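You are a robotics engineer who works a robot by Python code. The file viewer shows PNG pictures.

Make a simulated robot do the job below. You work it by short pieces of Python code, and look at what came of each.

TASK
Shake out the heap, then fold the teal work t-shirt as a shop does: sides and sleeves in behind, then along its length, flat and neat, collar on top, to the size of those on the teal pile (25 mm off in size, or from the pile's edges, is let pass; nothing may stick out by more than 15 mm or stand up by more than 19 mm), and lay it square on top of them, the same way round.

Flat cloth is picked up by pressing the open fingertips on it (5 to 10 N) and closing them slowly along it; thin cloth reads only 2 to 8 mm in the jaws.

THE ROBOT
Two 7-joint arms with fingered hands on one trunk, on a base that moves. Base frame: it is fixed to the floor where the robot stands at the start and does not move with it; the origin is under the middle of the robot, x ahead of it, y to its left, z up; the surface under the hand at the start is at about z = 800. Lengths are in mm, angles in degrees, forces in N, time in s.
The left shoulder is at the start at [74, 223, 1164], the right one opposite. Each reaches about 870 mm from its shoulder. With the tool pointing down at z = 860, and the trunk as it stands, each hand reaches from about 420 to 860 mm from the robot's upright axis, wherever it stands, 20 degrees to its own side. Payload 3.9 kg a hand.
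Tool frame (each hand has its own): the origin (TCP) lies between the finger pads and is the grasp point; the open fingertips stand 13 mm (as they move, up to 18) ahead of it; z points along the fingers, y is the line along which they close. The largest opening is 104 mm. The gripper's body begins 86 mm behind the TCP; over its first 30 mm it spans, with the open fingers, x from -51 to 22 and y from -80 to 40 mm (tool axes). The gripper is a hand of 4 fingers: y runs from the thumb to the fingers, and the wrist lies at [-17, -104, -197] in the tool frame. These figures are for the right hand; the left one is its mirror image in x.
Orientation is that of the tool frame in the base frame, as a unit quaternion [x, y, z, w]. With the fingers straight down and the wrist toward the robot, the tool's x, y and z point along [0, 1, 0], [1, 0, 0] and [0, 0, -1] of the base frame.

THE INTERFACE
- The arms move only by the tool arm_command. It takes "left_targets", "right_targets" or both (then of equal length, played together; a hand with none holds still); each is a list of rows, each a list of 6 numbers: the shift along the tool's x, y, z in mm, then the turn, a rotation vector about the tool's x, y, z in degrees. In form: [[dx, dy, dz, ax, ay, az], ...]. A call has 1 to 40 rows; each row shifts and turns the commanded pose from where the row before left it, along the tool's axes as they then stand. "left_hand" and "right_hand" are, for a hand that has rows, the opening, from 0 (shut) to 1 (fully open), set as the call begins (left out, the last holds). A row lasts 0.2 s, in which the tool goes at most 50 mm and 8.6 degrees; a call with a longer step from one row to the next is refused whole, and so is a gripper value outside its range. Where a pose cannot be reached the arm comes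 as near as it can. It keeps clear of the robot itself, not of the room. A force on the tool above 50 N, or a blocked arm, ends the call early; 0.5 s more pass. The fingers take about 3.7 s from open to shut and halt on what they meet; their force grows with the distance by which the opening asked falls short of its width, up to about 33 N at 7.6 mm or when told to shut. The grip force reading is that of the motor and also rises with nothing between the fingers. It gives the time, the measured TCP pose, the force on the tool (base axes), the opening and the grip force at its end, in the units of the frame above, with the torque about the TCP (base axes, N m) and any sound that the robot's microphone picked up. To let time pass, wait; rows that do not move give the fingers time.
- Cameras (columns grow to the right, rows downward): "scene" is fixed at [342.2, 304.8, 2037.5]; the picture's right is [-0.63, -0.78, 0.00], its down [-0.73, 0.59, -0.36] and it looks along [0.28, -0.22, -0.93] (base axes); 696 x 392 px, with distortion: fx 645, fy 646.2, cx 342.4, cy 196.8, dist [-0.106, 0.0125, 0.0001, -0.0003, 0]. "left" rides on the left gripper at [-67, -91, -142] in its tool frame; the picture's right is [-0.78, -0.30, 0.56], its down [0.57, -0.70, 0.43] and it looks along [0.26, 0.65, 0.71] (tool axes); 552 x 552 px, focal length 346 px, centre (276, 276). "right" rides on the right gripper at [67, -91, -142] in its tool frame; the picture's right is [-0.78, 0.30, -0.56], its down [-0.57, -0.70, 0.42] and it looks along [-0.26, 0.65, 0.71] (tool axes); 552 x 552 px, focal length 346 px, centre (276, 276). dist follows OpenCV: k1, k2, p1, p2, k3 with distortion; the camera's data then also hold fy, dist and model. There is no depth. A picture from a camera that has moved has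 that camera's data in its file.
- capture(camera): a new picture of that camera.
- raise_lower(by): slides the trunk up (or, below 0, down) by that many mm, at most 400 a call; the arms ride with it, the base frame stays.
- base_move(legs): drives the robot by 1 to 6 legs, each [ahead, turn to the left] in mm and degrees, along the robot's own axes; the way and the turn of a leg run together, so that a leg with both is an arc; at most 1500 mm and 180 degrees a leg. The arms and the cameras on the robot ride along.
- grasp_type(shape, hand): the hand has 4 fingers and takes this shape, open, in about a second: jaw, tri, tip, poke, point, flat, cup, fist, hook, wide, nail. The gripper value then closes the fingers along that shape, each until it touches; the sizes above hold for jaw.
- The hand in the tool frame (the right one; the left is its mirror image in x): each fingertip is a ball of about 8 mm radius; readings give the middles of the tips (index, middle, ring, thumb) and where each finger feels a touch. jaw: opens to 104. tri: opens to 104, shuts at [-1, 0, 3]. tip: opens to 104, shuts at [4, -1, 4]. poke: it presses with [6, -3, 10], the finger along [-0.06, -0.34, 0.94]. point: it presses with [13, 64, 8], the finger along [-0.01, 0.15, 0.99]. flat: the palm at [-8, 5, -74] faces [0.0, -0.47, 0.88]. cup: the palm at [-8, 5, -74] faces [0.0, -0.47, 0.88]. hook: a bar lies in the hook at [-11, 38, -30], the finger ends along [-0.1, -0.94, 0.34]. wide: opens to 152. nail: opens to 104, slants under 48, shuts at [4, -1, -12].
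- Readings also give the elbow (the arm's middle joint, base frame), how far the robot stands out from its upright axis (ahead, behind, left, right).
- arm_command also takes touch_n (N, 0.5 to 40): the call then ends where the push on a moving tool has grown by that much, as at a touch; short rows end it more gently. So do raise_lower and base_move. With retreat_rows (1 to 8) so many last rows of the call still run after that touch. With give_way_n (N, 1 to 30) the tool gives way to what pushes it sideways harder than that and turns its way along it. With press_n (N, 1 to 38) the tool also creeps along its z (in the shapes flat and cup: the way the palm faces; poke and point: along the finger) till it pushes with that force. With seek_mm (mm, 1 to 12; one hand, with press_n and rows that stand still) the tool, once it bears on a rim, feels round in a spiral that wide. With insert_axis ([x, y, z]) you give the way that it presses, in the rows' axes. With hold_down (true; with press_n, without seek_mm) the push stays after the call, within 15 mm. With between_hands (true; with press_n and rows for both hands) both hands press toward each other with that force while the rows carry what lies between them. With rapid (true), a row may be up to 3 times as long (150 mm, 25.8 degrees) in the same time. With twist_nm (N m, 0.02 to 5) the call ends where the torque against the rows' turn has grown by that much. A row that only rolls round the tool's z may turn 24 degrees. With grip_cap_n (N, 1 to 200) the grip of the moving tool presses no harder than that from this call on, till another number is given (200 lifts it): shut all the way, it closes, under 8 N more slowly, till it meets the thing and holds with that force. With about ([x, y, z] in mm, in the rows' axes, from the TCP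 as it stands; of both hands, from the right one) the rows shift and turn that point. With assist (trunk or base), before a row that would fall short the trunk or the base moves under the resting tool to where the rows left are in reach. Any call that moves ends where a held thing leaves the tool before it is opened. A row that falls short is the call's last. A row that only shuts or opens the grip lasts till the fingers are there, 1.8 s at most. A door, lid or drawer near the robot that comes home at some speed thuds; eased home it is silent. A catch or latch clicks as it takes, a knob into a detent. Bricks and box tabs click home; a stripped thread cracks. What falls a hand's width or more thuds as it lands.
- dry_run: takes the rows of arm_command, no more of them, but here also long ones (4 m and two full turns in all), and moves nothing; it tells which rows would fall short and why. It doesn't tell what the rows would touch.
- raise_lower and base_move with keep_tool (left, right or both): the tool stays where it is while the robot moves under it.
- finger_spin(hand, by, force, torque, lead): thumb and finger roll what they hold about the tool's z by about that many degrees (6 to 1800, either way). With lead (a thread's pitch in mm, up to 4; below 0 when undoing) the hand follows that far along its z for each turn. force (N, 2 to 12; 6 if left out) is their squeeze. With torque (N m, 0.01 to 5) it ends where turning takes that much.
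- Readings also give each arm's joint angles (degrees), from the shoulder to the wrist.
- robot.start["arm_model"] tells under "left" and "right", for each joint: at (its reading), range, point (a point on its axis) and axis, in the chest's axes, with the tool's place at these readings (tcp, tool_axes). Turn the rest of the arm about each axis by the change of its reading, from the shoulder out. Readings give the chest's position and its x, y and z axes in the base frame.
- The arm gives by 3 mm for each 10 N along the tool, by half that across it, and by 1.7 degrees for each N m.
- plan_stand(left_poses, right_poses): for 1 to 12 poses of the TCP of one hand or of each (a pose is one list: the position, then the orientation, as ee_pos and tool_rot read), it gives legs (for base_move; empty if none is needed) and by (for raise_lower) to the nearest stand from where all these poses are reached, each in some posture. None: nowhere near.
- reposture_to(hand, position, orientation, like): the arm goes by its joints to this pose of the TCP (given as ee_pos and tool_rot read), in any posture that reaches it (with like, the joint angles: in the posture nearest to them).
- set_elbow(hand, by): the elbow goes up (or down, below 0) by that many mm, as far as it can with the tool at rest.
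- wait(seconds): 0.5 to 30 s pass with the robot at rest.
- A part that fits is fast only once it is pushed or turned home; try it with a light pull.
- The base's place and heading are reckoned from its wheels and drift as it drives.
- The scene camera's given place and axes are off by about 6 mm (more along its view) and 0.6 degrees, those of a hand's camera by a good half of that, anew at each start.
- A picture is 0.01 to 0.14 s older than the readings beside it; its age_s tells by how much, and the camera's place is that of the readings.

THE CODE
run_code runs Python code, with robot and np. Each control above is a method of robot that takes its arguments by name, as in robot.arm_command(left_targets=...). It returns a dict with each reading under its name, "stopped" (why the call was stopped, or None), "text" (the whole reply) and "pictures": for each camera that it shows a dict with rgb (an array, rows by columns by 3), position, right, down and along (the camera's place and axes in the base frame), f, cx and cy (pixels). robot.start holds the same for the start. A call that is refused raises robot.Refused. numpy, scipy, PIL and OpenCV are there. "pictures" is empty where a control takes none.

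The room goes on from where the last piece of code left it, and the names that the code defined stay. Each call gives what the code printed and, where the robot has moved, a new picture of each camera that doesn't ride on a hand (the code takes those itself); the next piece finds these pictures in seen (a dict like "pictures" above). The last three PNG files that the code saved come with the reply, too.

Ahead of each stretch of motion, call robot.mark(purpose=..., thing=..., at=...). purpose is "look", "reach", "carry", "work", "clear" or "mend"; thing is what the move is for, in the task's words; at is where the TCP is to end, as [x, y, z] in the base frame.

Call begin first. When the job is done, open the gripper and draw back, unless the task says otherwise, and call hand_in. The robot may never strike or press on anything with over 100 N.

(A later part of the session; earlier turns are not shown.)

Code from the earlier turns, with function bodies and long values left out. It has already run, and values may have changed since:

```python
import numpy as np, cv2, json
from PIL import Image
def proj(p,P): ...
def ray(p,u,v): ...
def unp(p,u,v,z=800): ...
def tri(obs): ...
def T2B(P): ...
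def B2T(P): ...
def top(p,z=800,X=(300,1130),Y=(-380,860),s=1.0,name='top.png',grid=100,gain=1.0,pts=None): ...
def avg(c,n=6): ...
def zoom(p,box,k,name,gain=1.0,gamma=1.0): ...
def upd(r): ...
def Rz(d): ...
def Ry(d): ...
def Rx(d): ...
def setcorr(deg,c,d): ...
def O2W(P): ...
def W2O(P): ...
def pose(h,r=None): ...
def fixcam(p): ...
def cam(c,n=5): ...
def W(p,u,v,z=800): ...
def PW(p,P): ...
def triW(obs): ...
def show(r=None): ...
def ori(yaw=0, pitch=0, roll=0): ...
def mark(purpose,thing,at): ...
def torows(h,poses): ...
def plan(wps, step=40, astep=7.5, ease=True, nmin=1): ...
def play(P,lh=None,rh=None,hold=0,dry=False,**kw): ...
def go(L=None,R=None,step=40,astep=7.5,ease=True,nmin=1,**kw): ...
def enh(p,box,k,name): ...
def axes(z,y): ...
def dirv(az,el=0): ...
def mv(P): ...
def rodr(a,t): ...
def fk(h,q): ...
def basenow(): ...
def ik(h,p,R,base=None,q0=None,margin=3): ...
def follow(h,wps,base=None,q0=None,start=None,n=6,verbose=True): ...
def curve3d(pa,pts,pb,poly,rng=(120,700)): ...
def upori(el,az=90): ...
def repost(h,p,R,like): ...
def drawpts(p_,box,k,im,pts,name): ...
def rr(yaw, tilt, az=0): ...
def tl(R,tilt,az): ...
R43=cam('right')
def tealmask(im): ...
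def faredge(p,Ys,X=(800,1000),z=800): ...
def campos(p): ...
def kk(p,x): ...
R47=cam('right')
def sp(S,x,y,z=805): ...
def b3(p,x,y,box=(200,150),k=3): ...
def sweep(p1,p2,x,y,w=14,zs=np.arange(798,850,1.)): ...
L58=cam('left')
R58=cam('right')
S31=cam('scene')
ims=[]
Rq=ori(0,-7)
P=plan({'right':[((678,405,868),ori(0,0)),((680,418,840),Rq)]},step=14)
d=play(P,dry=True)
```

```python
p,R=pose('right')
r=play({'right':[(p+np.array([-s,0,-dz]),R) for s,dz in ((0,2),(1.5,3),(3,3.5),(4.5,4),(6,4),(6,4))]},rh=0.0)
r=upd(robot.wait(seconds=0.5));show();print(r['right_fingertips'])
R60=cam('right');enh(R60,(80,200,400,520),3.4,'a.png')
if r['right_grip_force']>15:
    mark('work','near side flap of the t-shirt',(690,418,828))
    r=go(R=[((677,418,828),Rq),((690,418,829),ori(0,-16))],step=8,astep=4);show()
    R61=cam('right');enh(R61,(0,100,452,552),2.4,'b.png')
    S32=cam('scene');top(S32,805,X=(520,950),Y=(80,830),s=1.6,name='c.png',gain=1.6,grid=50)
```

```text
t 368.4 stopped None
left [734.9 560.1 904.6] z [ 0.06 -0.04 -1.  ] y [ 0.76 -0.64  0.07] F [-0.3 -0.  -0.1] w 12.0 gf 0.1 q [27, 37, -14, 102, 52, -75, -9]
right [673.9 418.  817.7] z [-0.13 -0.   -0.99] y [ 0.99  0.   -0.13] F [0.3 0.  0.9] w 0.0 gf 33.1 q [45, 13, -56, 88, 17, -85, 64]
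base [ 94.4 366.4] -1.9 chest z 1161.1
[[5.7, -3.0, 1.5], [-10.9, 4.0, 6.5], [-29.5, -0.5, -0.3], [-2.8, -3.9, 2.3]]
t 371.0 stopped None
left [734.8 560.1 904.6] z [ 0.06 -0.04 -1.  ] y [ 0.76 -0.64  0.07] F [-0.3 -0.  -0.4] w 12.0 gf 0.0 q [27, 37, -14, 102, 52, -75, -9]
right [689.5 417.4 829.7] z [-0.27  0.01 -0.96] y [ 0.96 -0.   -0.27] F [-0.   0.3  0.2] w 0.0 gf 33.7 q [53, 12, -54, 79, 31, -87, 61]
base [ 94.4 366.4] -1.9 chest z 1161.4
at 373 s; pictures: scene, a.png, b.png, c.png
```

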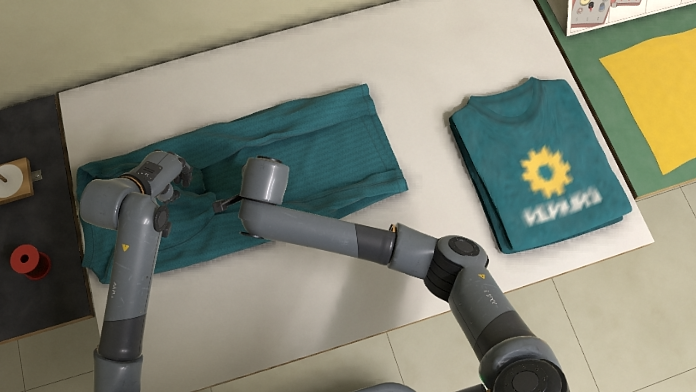

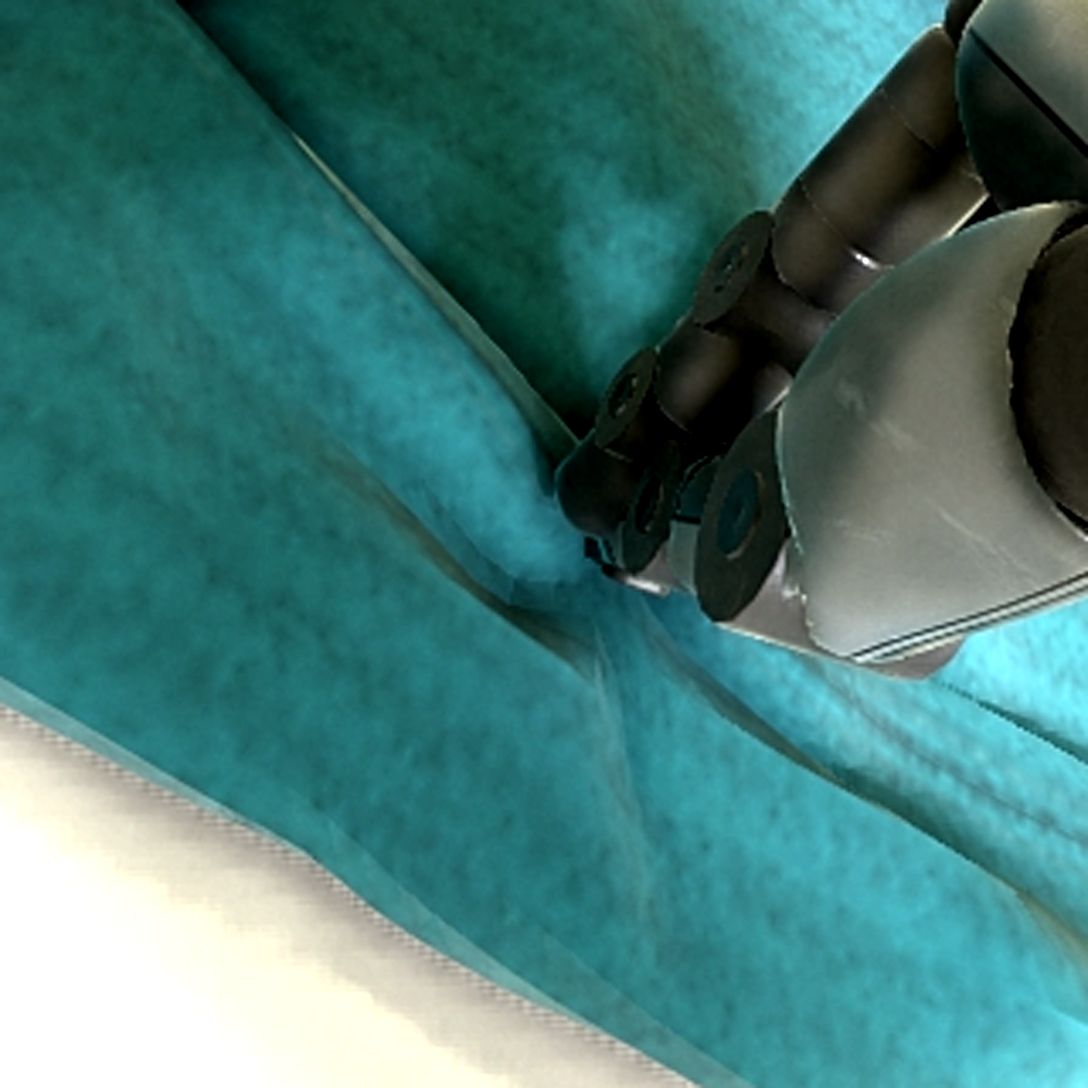

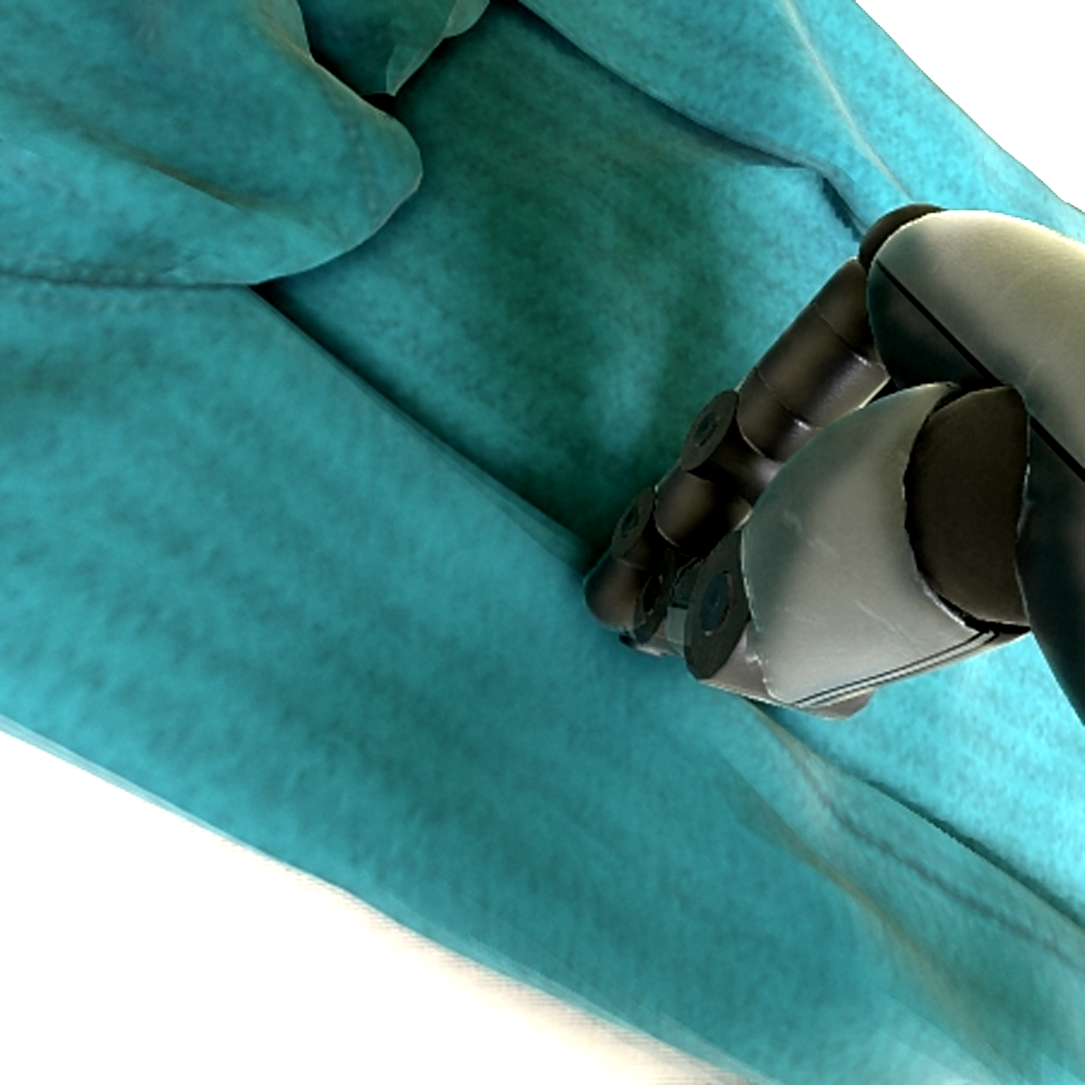

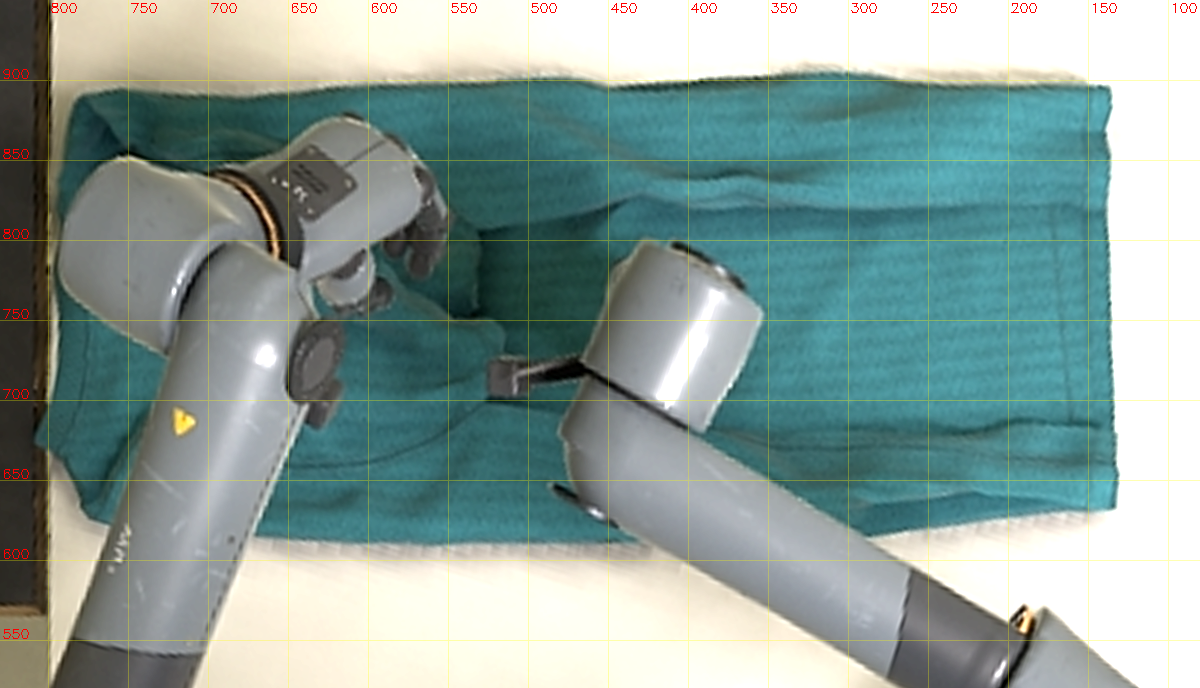

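```python
r=go(R=[((709,418,828),ori(0,-16))],step=8);show()
R61=cam('right');top(R61,810,X=(580,780),Y=(260,560),s=3.5,name='b.png',gain=1.6,grid=20)
S32=cam('scene');top(S32,805,X=(520,950),Y=(80,830),s=1.6,name='c.png',gain=1.6,grid=50);
```

```text
t 374.7 stopped None
left [735.  560.1 904.6] z [ 0.06 -0.04 -1.  ] y [ 0.76 -0.64  0.07] F [-0.2  0.  -0.4] w 12.0 gf 0.1 q [27, 37, -14, 102, 52, -75, -9]
right [709.7 418.5 827.6] z [-0.28 -0.01 -0.96] y [ 0.96  0.   -0.28] F [ 0.  -0.1  0.3] w 0.0 gf 3.2 q [56, 10, -54, 73, 33, -85, 59]
base [ 94.4 366.4] -1.9 chest z 1161.4
at 375 s; pictures: scene, b.png, c.png
```

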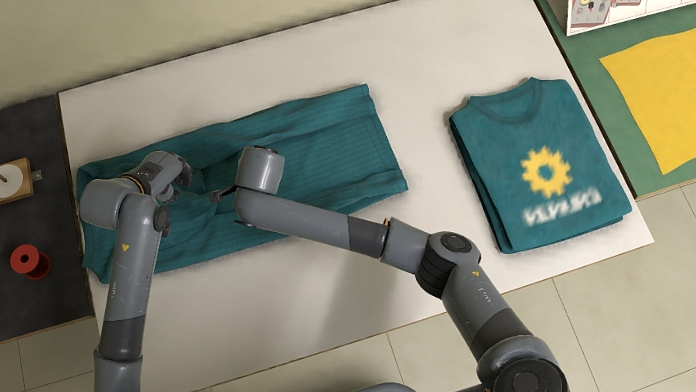

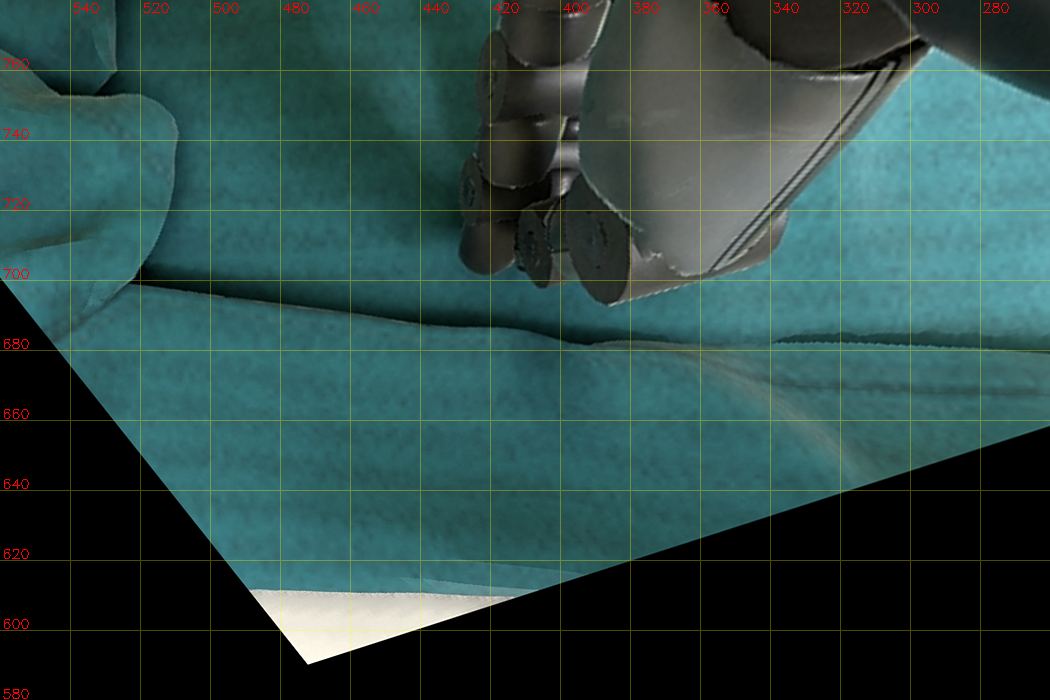

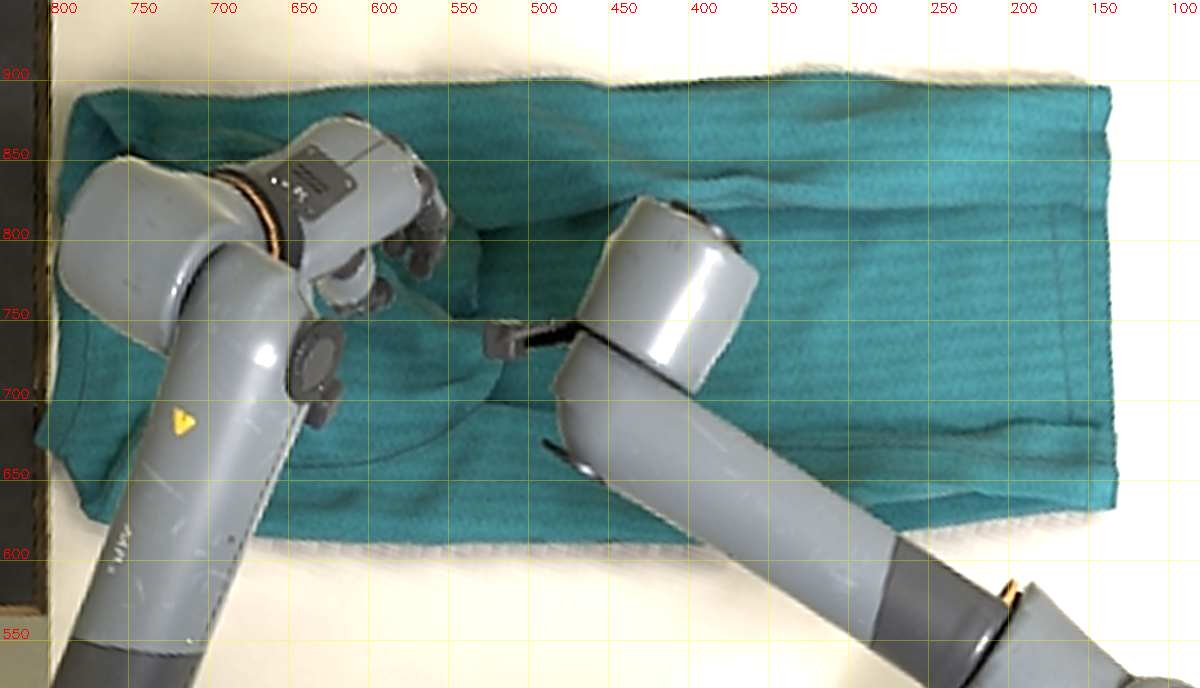

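```python
Rq=ori(0,1)
mark('mend','near side flap of the t-shirt',(678,432,818))
r=go(R=[((700,424,842),ori(0,-8)),((679,432,838),Rq)],step=7,astep=4,rh=0.33)
r=go(R=[((678,432,817.5),Rq)],step=8,touch_n=2.5);show()
R59=cam('right');enh(R59,(80,200,400,520),3.4,'a.png')
r=upd(robot.arm_command(right_targets=[[0]*6]*2,right_hand=0.0));show();print(r['right_fingertips'])
R60=cam('right');enh(R60,(80,200,400,520),3.4,'b.png');
```

```text
t 377.8 stopped None
left [734.9 560.  904.6] z [ 0.06 -0.04 -1.  ] y [ 0.76 -0.64  0.07] F [-0.4  0.  -0.1] w 12.0 gf 0.1 q [27, 37, -14, 102, 52, -75, -9]
right [678.  432.  817.1] z [ 0.02  0.   -1.  ] y [ 1.   -0.    0.02] F [ 0.  -0.3  0.7] w 34.2 gf 0.1 q [46, 15, -63, 89, 12, -81, 73]
base [ 94.4 366.4] -1.9 chest z 1162.9
t 380.2 stopped None
left [734.9 560.1 904.7] z [ 0.06 -0.04 -1.  ] y [ 0.76 -0.64  0.07] F [-0.4  0.2 -0.3] w 12.0 gf 0.2 q [27, 37, -14, 102, 52, -75, -9]
right [678.  432.2 817.4] z [ 0.02  0.   -1.  ] y [ 1.   -0.    0.02] F [0.3 0.  0.5] w 0.0 gf 32.8 q [46, 15, -63, 89, 12, -81, 73]
base [ 94.4 366.4] -1.9 chest z 1162.9
[[7.1, 2.2, 5.0], [-10.9, 1.4, 5.6], [-29.2, -0.1, -0.2], [-1.8, -8.2, 2.9]]
at 380 s; pictures: scene, a.png, b.png
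```

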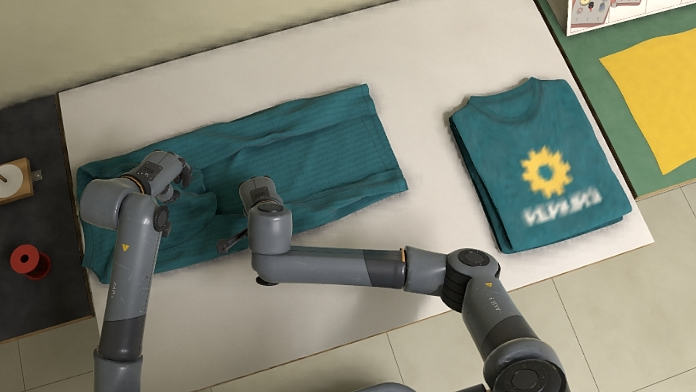

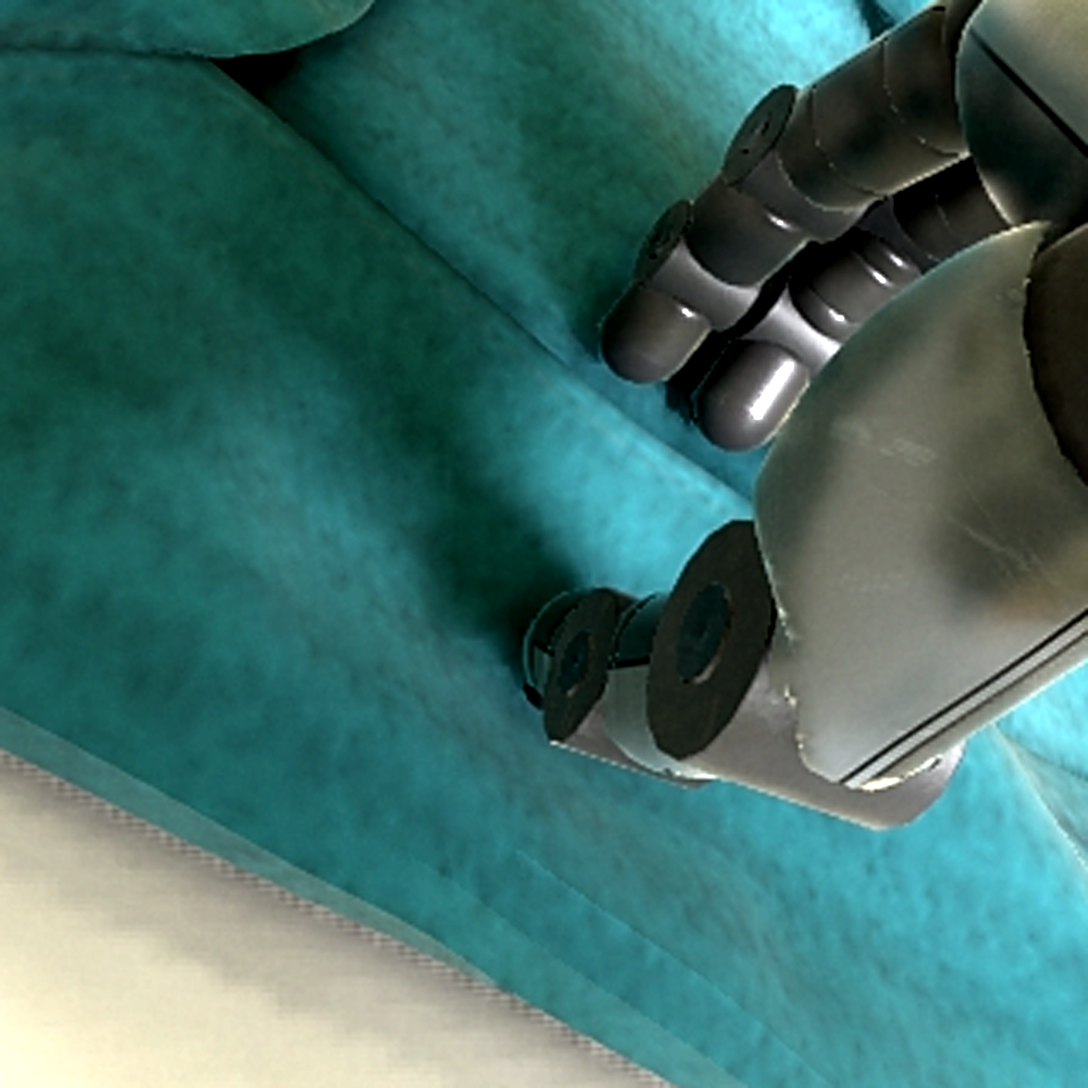

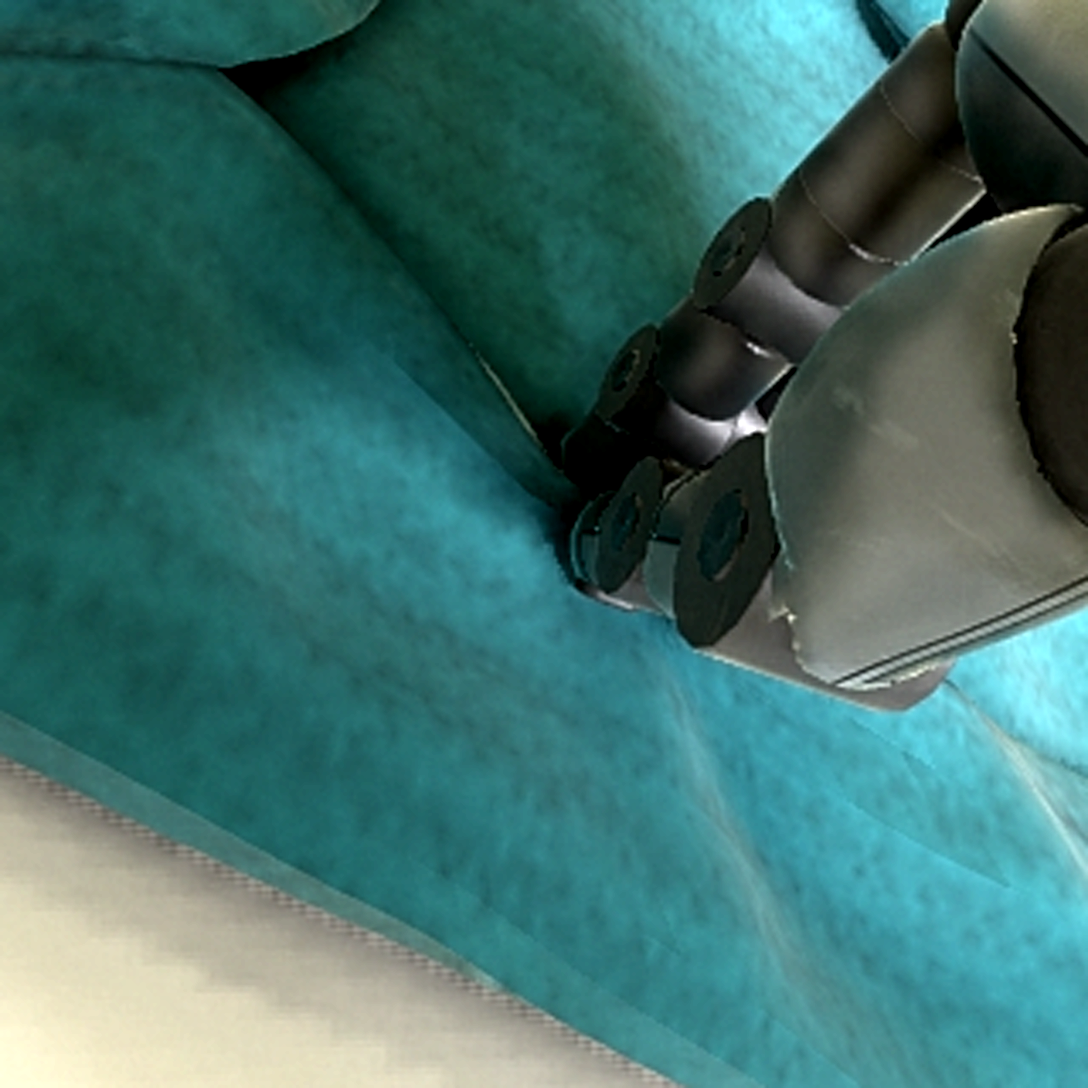

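```python
mark('work','near side flap of the t-shirt',(706,432,826))
r=go(R=[((682,432,827),Rq),((706,432,826),ori(0,-12))],step=8,astep=4);show()
R61=cam('right');top(R61,810,X=(580,780),Y=(260,560),s=3.5,name='b.png',gain=1.6,grid=20)
S32=cam('scene');top(S32,805,X=(520,950),Y=(80,830),s=1.6,name='c.png',gain=1.6,grid=50);
```

```text
t 381.9 stopped None
left [734.8 560.1 904.7] z [ 0.06 -0.04 -1.  ] y [ 0.76 -0.64  0.07] F [-0.4  0.  -0.2] w 12.0 gf 0.1 q [27, 37, -14, 102, 52, -75, -9]
right [705.3 432.  826.1] z [-0.2  -0.   -0.98] y [ 0.98 -0.   -0.2 ] F [-0.   0.1  0. ] w 0.0 gf 32.9 q [54, 10, -56, 75, 28, -83, 62]
base [ 94.4 366.4] -1.9 chest z 1162.9
at 382 s; pictures: scene, b.png, c.png
```

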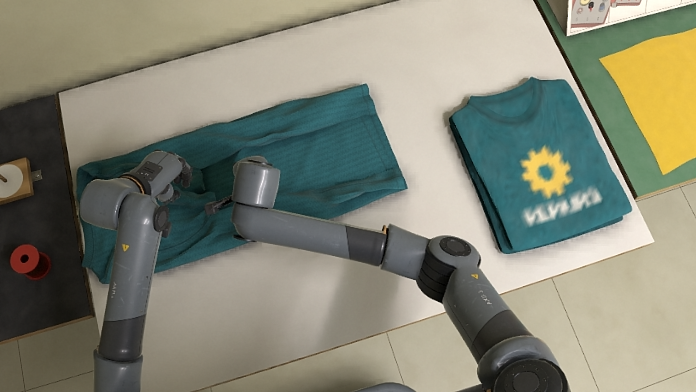

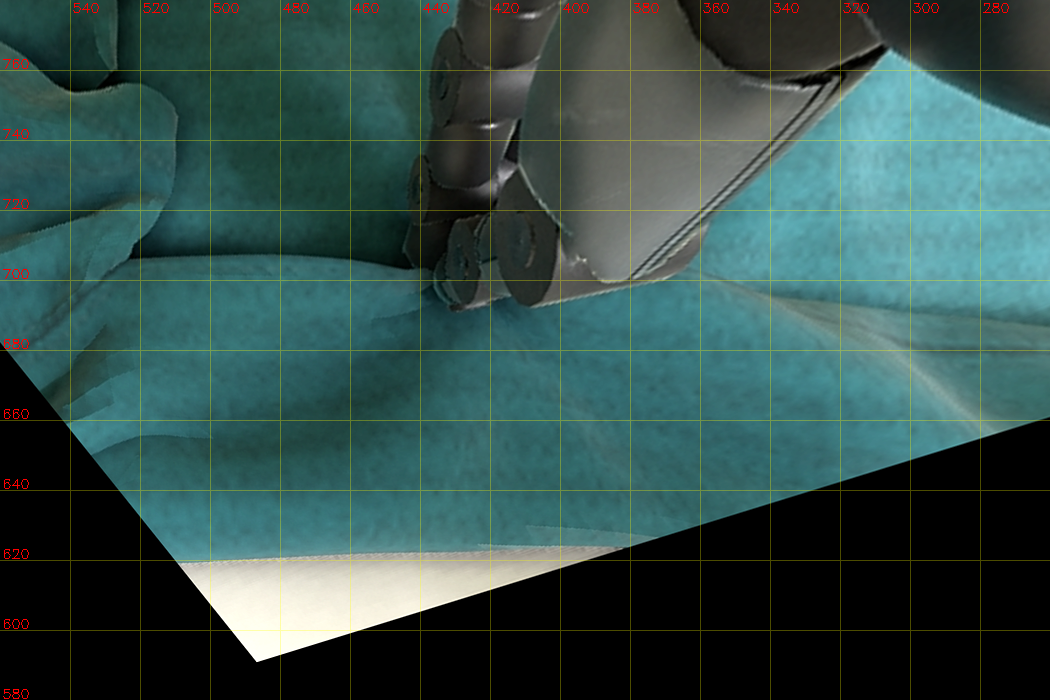

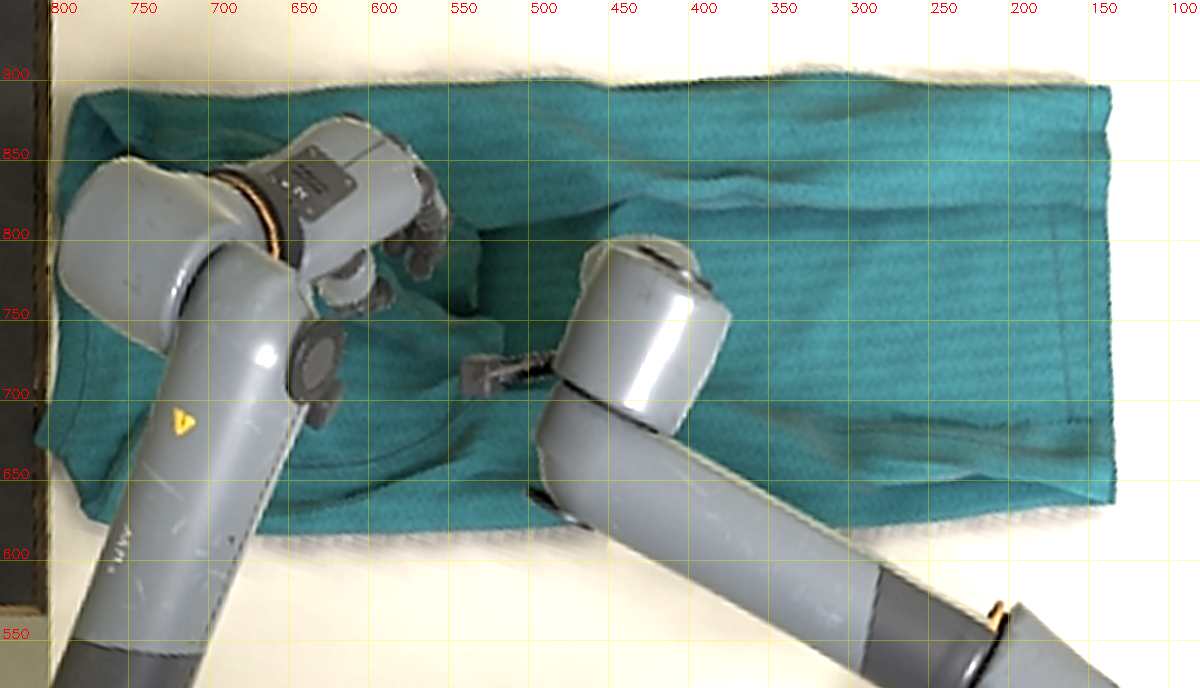

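```python
mark('clear','near side flap of the t-shirt',(700,330,905))
r=upd(robot.arm_command(right_targets=[[0]*6],right_hand=0.27))
r=go(R=[((714,432,838),ori(0,-8)),((712,400,880),ori(-12,0)),((695,330,905),ori(-30,4))],step=28);show()
S33=cam('scene');top(S33,805,X=(520,950),Y=(80,830),s=1.6,name='c.png',gain=1.6,grid=50)
def segd(a,b,c,d):
    s=np.linspace(0,1,15)[:,None];A=a+(b-a)*s;C=c+(d-c)*s
    return np.linalg.norm(A[:,None]-C[None],axis=2).min()
def caps(h,p,R,pts):
    sx=-1 if h=='left' else 1;p=np.array(p,float)
    camp=p+R@np.array([67*sx,-91,-142.]);palm=p+R@np.array([-12*sx,0,-85.])
    return [(pts[1],pts[3],58),(pts[3],pts[5],48),(pts[5],palm,48),(palm,p,36),(camp,camp,24)]
def clear(cl,cr): return min(segd(a,b,c,d)-r1-r2 for a,b,r1 in cl for c,d,r2 in cr)
QL0=[35,40,-12,75,60,-65,-45];QR0=[30,35,-35,90,20,-70,110]
def evalpose(base,L,R_,ql=QL0,qr=QR0):
    q1,e1,p1=ik('left',L[0],L[1],base,ql);q2,e2,p2=ik('right',R_[0],R_[1],base,qr)
    return q1,e1,q2,e2,clear(caps('left',*L,p1),caps('right',*R_,p2))
KP={'hem':(((878,150,815),tl(ori(-65,-3),18,25)),((646,148,818),ori(-85,-3))),
'pull':(((878,-50,1010),tl(ori(-70,35),15,20)),((646,-50,1010),ori(-80,35))),
'apex':(((878,150,1120),tl(ori(-75,25),15,15)),((646,150,1120),ori(-80,25))),
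'end':(((872,440,830),tl(ori(-90,15),20,0)),((640,440,830),ori(-75,15))),
'pick':(((868,430,820),tl(ori(-90,3),18,0)),((640,432,820),ori(-50,3)))}
for base in [(150,340,-30,1162),(150,340,-42,1162),(150,366,-20,1162),(150,366,-30,1162),(150,366,-42,1162),(170,366,-30,1162),(150,410,-35,1162)]:
    print('base',base)
    for k,(L,R_) in KP.items():
        q1,e1,q2,e2,c=evalpose(base,L,R_);print('  ',k,'L',round(e1),q1.round().astype(int),'R',round(e2),q2.round().astype(int),'clr',round(c))
```

```text
t 385.0 stopped None
left [735.1 560.3 904.2] z [ 0.06 -0.04 -1.  ] y [ 0.76 -0.64  0.07] F [ 0.   0.  -0.2] w 12.0 gf 0.1 q [27, 37, -14, 102, 52, -75, -9]
right [695.8 330.1 905.6] z [ 0.06 -0.03 -1.  ] y [ 0.87 -0.49  0.07] F [ 0.1 -0.3  0.5] w 29.4 gf 0.1 q [48, 19, -53, 96, 9, -105, 86]
base [ 94.4 366.4] -1.9 chest z 1161.7
base (150, 340, -30, 1162)
   hem L 0 [ 39  25 -28  73  27 -62 -10] R 0 [  61    7  -74   81   36 -112  134] clr -9
   pull L 0 [ 55  14 -20  65  43 -38 -25] R 0 [  44    4  -42   84  -43 -112   76] clr 25
   apex L 0 [ 48  38  -6  93  61 -70 -25] R 0 [ 129   14  -99   91   90 -112  139] clr 23
   end L 0 [  7  48  11  86  91 -70 -82] R 85 [103 -20 -98  73  75 -95 159] clr -13
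   pick L 0 [  8  50   4  91  78 -68 -68] R 30 [ 86 -20 -94  70  51 -93 133] clr -3
base (150, 340, -42, 1162)
   hem L 0 [ 25  36 -17  87  28 -64  -7] R 0 [  57  -16  -66   60   16 -108  118] clr -7
   pull L 0 [ 41  26 -11  81  40 -43 -20] R 0 [  59    0  -57   73  -24 -112   87] clr 27
   apex L 0 [ 33  49   8 103  64 -72 -22] R 0 [ 128    0  -91   78   81 -112  131] clr 26
   end L 0 [-12  49  29  90  95 -70 -84] R 122 [ 94 -20 -91  81  57 -94 151] clr -13
   pick L 0 [-12  53  22  97  82 -66 -70] R 71 [ 103  -20 -100   80   61  -74  139] clr -1
base (150, 366, -20, 1162)
   hem L 0 [ 55  10 -36  51  29 -54 -12] R 0 [  60   26  -75   96   44 -112  142] clr -6
   pull L 0 [ 79  -2 -25  27  65 -27 -45] R 0 [  35   14  -32   94  -45 -112   72] clr 25
   apex L 0 [ 62  25 -17  78  59 -65 -28] R 0 [ 129   30 -105  104   92 -112  144] clr 20
   end L 0 [ 24  41  -3  79  85 -69 -80] R 34 [  93  -20  -98   63   72 -107  156] clr -9
   pick L 0 [ 26  41 -11  84  72 -68 -67] R 0 [  53  -20  -75   65    9 -109  114] clr 0
base (150, 366, -30, 1162)
   hem L 0 [ 43  22 -30  68  26 -60  -9] R 0 [  59    9  -71   82   32 -112  131] clr -7
   pull L 0 [ 59  12 -21  58  44 -35 -26] R 0 [  46   10  -44   85  -36 -112   79] clr 27
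   apex L 0 [ 51  35  -9  90  58 -69 -24] R 0 [ 127   19  -99   94   87 -112  138] clr 25
   end L 0 [  9  47   9  87  89 -68 -79] R 69 [  98  -20  -97   71   70 -100  156] clr -8
   pick L 0 [ 10  49   1  92  75 -67 -65] R 13 [ 91 -20 -97  70  57 -91 134] clr 4
base (150, 366, -42, 1162)
   hem L 0 [ 28  34 -19  83  26 -64  -6] R 0 [  56  -13  -66   62   16 -107  116] clr -6
   pull L 0 [ 45  24 -13  76  38 -41 -20] R 0 [  63    7  -63   76  -13 -112   92] clr 28
   apex L 0 [ 36  47   4 101  61 -71 -21] R 0 [ 125    4  -91   81   78 -112  130] clr 28
   end L 0 [-10  49  26  92  93 -68 -81] R 110 [ 94 -20 -93  79  58 -97 153] clr -8
   pick L 0 [-10  52  19  98  80 -65 -66] R 56 [ 88 -20 -95  77  49 -86 131] clr 6
base (170, 366, -30, 1162)
   hem L 0 [ 40  22 -30  74  24 -63  -7] R 0 [  61   14  -76   89   39 -112  136] clr -6
   pull L 0 [ 56  11 -22  64  39 -37 -21] R 0 [  42   10  -42   90  -41 -112   75] clr 29
   apex L 0 [ 48  35  -9  95  57 -70 -21] R 0 [ 129   21  -99   99   89 -112  141] clr 29
   end L 0 [  4  47  10  93  88 -67 -78] R 64 [  81  -20  -91   74   51 -112  152] clr -5
   pick L 0 [  6  49   2  97  74 -66 -63] R 8 [ 90 -20 -97  73  56 -94 136] clr 8
base (150, 410, -35, 1162)
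   hem L 0 [ 43  23 -28  66  25 -60  -6] R 0 [  51    1  -61   74   15 -110  115] clr -4
   pull L 0 [ 61  13 -20  52  41 -33 -24] R 0 [  59   21  -60   84  -11 -112   92] clr 29
   apex L 0 [ 50  37  -8  90  55 -68 -21] R 0 [ 122   19  -96   93   78 -112  133] clr 29
   end L 0 [  4  47  11  91  87 -65 -75] R 61 [  87  -20  -94   71   55 -106  149] clr 2
   pick L 0 [  6  49   3  95  73 -65 -61] R 5 [ 90 -20 -97  70  54 -90 130] clr 16
at 385 s; pictures: scene, c.png
```

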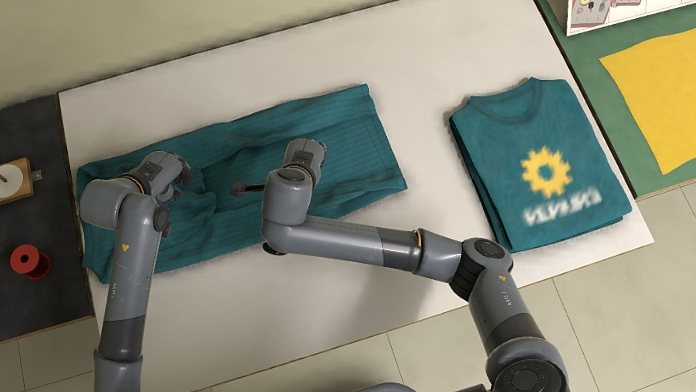

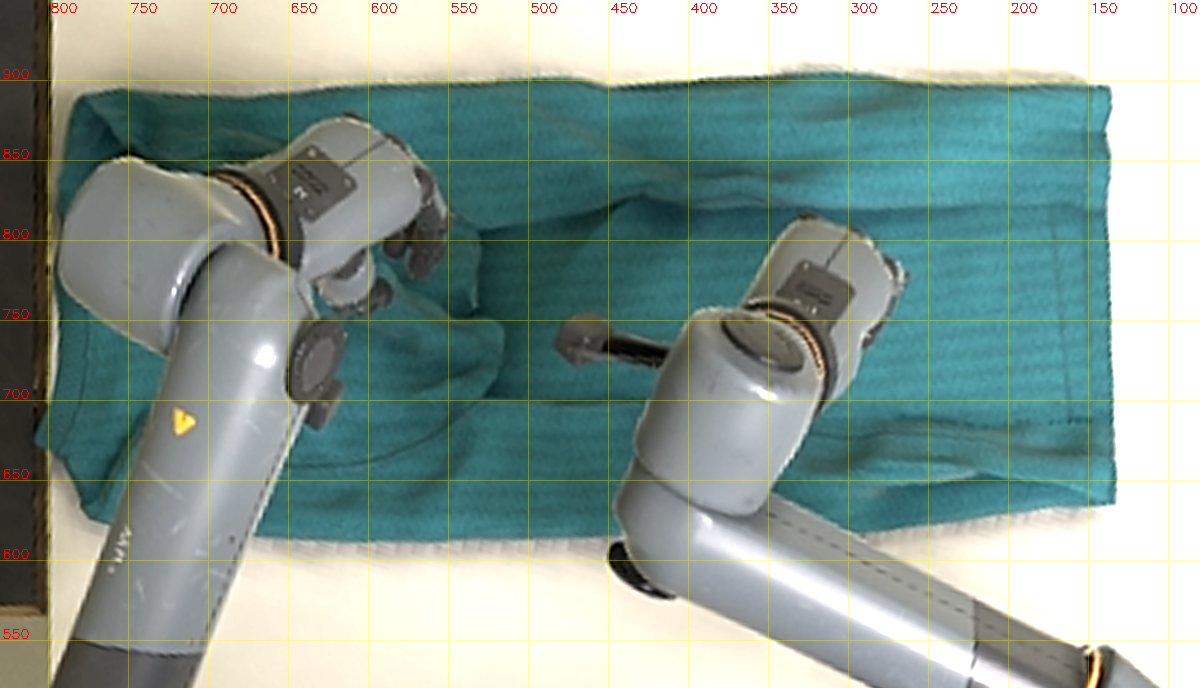

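```python
QR1=[25,25,-10,90,50,-70,-40];QR2=[35,25,-45,95,15,-75,60]
KP={'hem':(((878,150,815),tl(ori(-62,-3),15,28)),((646,148,818),ori(62,3)),QR1),
'pull':(((878,-40,1010),tl(ori(-65,30),15,25)),((646,-40,1010),ori(62,10)),QR1),
'apex':(((878,150,1120),tl(ori(-75,15),15,15)),((646,150,1120),ori(75,10)),QR1),
'end':(((872,440,830),tl(ori(-95,15),15,0)),((640,440,830),ori(95,-15)),QR1),
'pick0':(((868,430,820),tl(ori(-90,3),12,0)),((635,415,820),ori(0,3)),QR2),
'pick-20':(((868,430,820),tl(ori(-90,3),12,0)),((637,425,820),ori(-20,3)),QR2),
'pick-35':(((868,430,820),tl(ori(-90,3),5,0)),((637,425,820),ori(-35,3)),QR2),
'pick-70-20':(((868,430,820),tl(ori(-70,3),5,20)),((637,425,820),ori(-20,3)),QR2),
'pick-20-20':(((878,420,820),ori(-20,0)),((637,425,820),ori(-20,3)),QR2)}
for base in [(150,340,-30,1162),(150,340,-20,1162),(150,340,-10,1162),(150,366,-25,1162)]:
    print('base',base)
    for k,(L,R_,qr) in KP.items():
        q1,e1,q2,e2,c=evalpose(base,L,R_,qr=qr);print('  ',k,'L',round(e1),q1.round().astype(int),'R',round(e2),q2.round().astype(int),'clr',round(c))
```

```text
base (150, 340, -30, 1162)
   hem L 0 [ 40  24 -27  72  28 -63  -7] R 0 [ 35   8 -33  90  56 -82 -43] clr 35
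   pull L 0 [ 55  14 -22  67  31 -43 -12] R 0 [  52   24   -9   82   80 -100  -48] clr 78
   apex L 0 [ 55  38 -11  89  57 -78 -21] R 0 [  65   10  -14   90   82 -105  -32] clr 80
   end L 0 [ 14  50   9  78  93 -77 -84] R 1 [ 93 -20 -84  49 106 -61 -45] clr 81
   pick0 L 0 [ 13  51   2  86  80 -73 -67] R 0 [ 44 -13 -77  80   3 -79  66] clr 81
   pick-20 L 0 [ 13  51   2  86  80 -73 -67] R 0 [ 54 -20 -82  71   9 -90  90] clr 37
   pick-35 L 0 [ 18  50   1  79  83 -79 -66] R 5 [ 90 -20 -98  72  50 -86 124] clr 16
   pick-70-20 L 0 [ 10  48   4  90  70 -69 -43] R 0 [ 54 -20 -82  71   9 -90  90] clr 29
   pick-20-20 L 0 [  9  37   1  98  27 -70  18] R 0 [ 54 -20 -82  71   9 -90  90] clr -29
base (150, 340, -20, 1162)
   hem L 0 [ 52  13 -34  56  30 -58 -11] R 0 [ 26  16 -26 100  55 -83 -40] clr 35
   pull L 0 [ 68   3 -28  48  38 -35 -18] R 0 [  41   32    0   93   82 -103  -44] clr 78
   apex L 0 [ 65  27 -19  77  57 -74 -24] R 0 [  56   18   -8  101   83 -108  -26] clr 80
   end L 0 [ 30  42  -4  70  89 -78 -85] R 0 [ 57 -17 -51  63  52 -86 -41] clr 79
   pick0 L 0 [ 29  43 -10  78  76 -74 -68] R 0 [ 41  -4 -73  89   0 -84  69] clr 75
   pick-20 L 0 [ 29  43 -10  78  76 -74 -68] R 0 [ 41 -14 -73  77  -5 -95  85] clr 32
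   pick-35 L 0 [ 34  42 -11  70  79 -79 -68] R 0 [  44  -20  -72   69   -4 -102   97] clr 13
   pick-70-20 L 0 [ 25  41  -8  83  67 -70 -44] R 0 [ 41 -14 -73  77  -5 -95  85] clr 23
   pick-20-20 L 0 [ 22  31 -11  90  25 -69  16] R 0 [ 41 -14 -73  77  -5 -95  85] clr -32
base (150, 340, -10, 1162)
   hem L 0 [ 69  -4 -40  27  40 -47 -19] R 0 [ 16  23 -17 110  55 -84 -37] clr 35
   pull L 12 [ 91  -7 -66  21  91 -18 -28] R 0 [  29   40   12  102   85 -105  -42] clr 78
   apex L 0 [ 77  15 -25  61  60 -69 -30] R 0 [  48   26    1  110   85 -111  -21] clr 80
   end L 0 [ 45  32 -13  56  86 -78 -89] R 0 [ 49  -5 -48  78  49 -90 -36] clr 77
   pick0 L 0 [ 43  32 -20  66  75 -74 -72] R 0 [ 36   5 -69  97  -2 -88  71] clr 67
   pick-20 L 0 [ 43  32 -20  66  75 -74 -72] R 0 [  38   -5  -69   86   -8 -100   86] clr 27
   pick-35 L 0 [ 49  30 -20  55  77 -79 -72] R 0 [  38  -12  -67   78  -10 -107   97] clr 15
   pick-70-20 L 0 [ 39  31 -18  71  65 -69 -47] R 0 [  38   -5  -69   86   -8 -100   86] clr 18
   pick-20-20 L 0 [ 34  23 -20  79  24 -67  15] R 0 [  38   -5  -69   86   -8 -100   86] clr -35
base (150, 366, -25, 1162)
   hem L 0 [ 50  16 -32  59  28 -59  -8] R 0 [ 30  14 -27  94  57 -83 -43] clr 35
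   pull L 0 [ 66   6 -26  49  35 -36 -14] R 0 [  48   30   -4   83   82 -103  -49] clr 78
   apex L 0 [ 63  30 -18  80  55 -74 -22] R 0 [  61   16  -10   94   84 -107  -31] clr 80
   end L 0 [ 23  45   0  76  89 -76 -82] R 0 [ 58 -19 -52  61  54 -86 -45] clr 87
   pick0 L 0 [ 23  45  -6  83  76 -73 -65] R 0 [ 41  -4 -74  89   1 -82  66] clr 89
   pick-20 L 0 [ 23  45  -6  83  76 -73 -65] R 0 [ 41 -14 -74  78  -4 -93  82] clr 44
   pick-35 L 0 [ 28  45  -7  75  79 -78 -64] R 0 [  44  -20  -74   70   -4 -100   95] clr 23
   pick-70-20 L 0 [ 20  43  -5  87  66 -69 -41] R 0 [ 41 -14 -74  78  -4 -93  82] clr 36
   pick-20-20 L 0 [ 18  32  -7  93  23 -70  19] R 0 [ 41 -14 -74  78  -4 -93  82] clr -23
at 385 s; pictures: none, as the robot has not moved
```

```python
mark('reach','hem of the t-shirt',(708,113,905))
r=upd(robot.base_move(legs=[[60,-20]]));r=upd(robot.wait(seconds=0.6));show()
L62=cam('left');enh(L62,(0,0,552,552),2,'a.png')
R62=cam('right');enh(R62,(0,0,552,552),2,'b.png')
S34=cam('scene');top(S34,805,X=(520,950),Y=(80,830),s=1.6,name='c.png',gain=1.6,grid=50);
```

```text
t 387.5 stopped None
left [820.8 326.8 904.4] z [ 0.04 -0.06 -1.  ] y [ 0.51 -0.86  0.07] F [-0.2  0.1  0. ] w 12.0 gf 0.1 q [27, 37, -14, 102, 53, -75, -9]
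right [708.6 122.6 905.1] z [ 0.04 -0.05 -1.  ] y [ 0.65 -0.76  0.07] F [ 0.1 -0.1  0.2] w 29.4 gf 0.0 q [48, 19, -53, 96, 9, -106, 86]
base [151.2 358.2] -21.1 chest z 1162.0
at 387 s; pictures: scene, a.png, b.png, c.png
```

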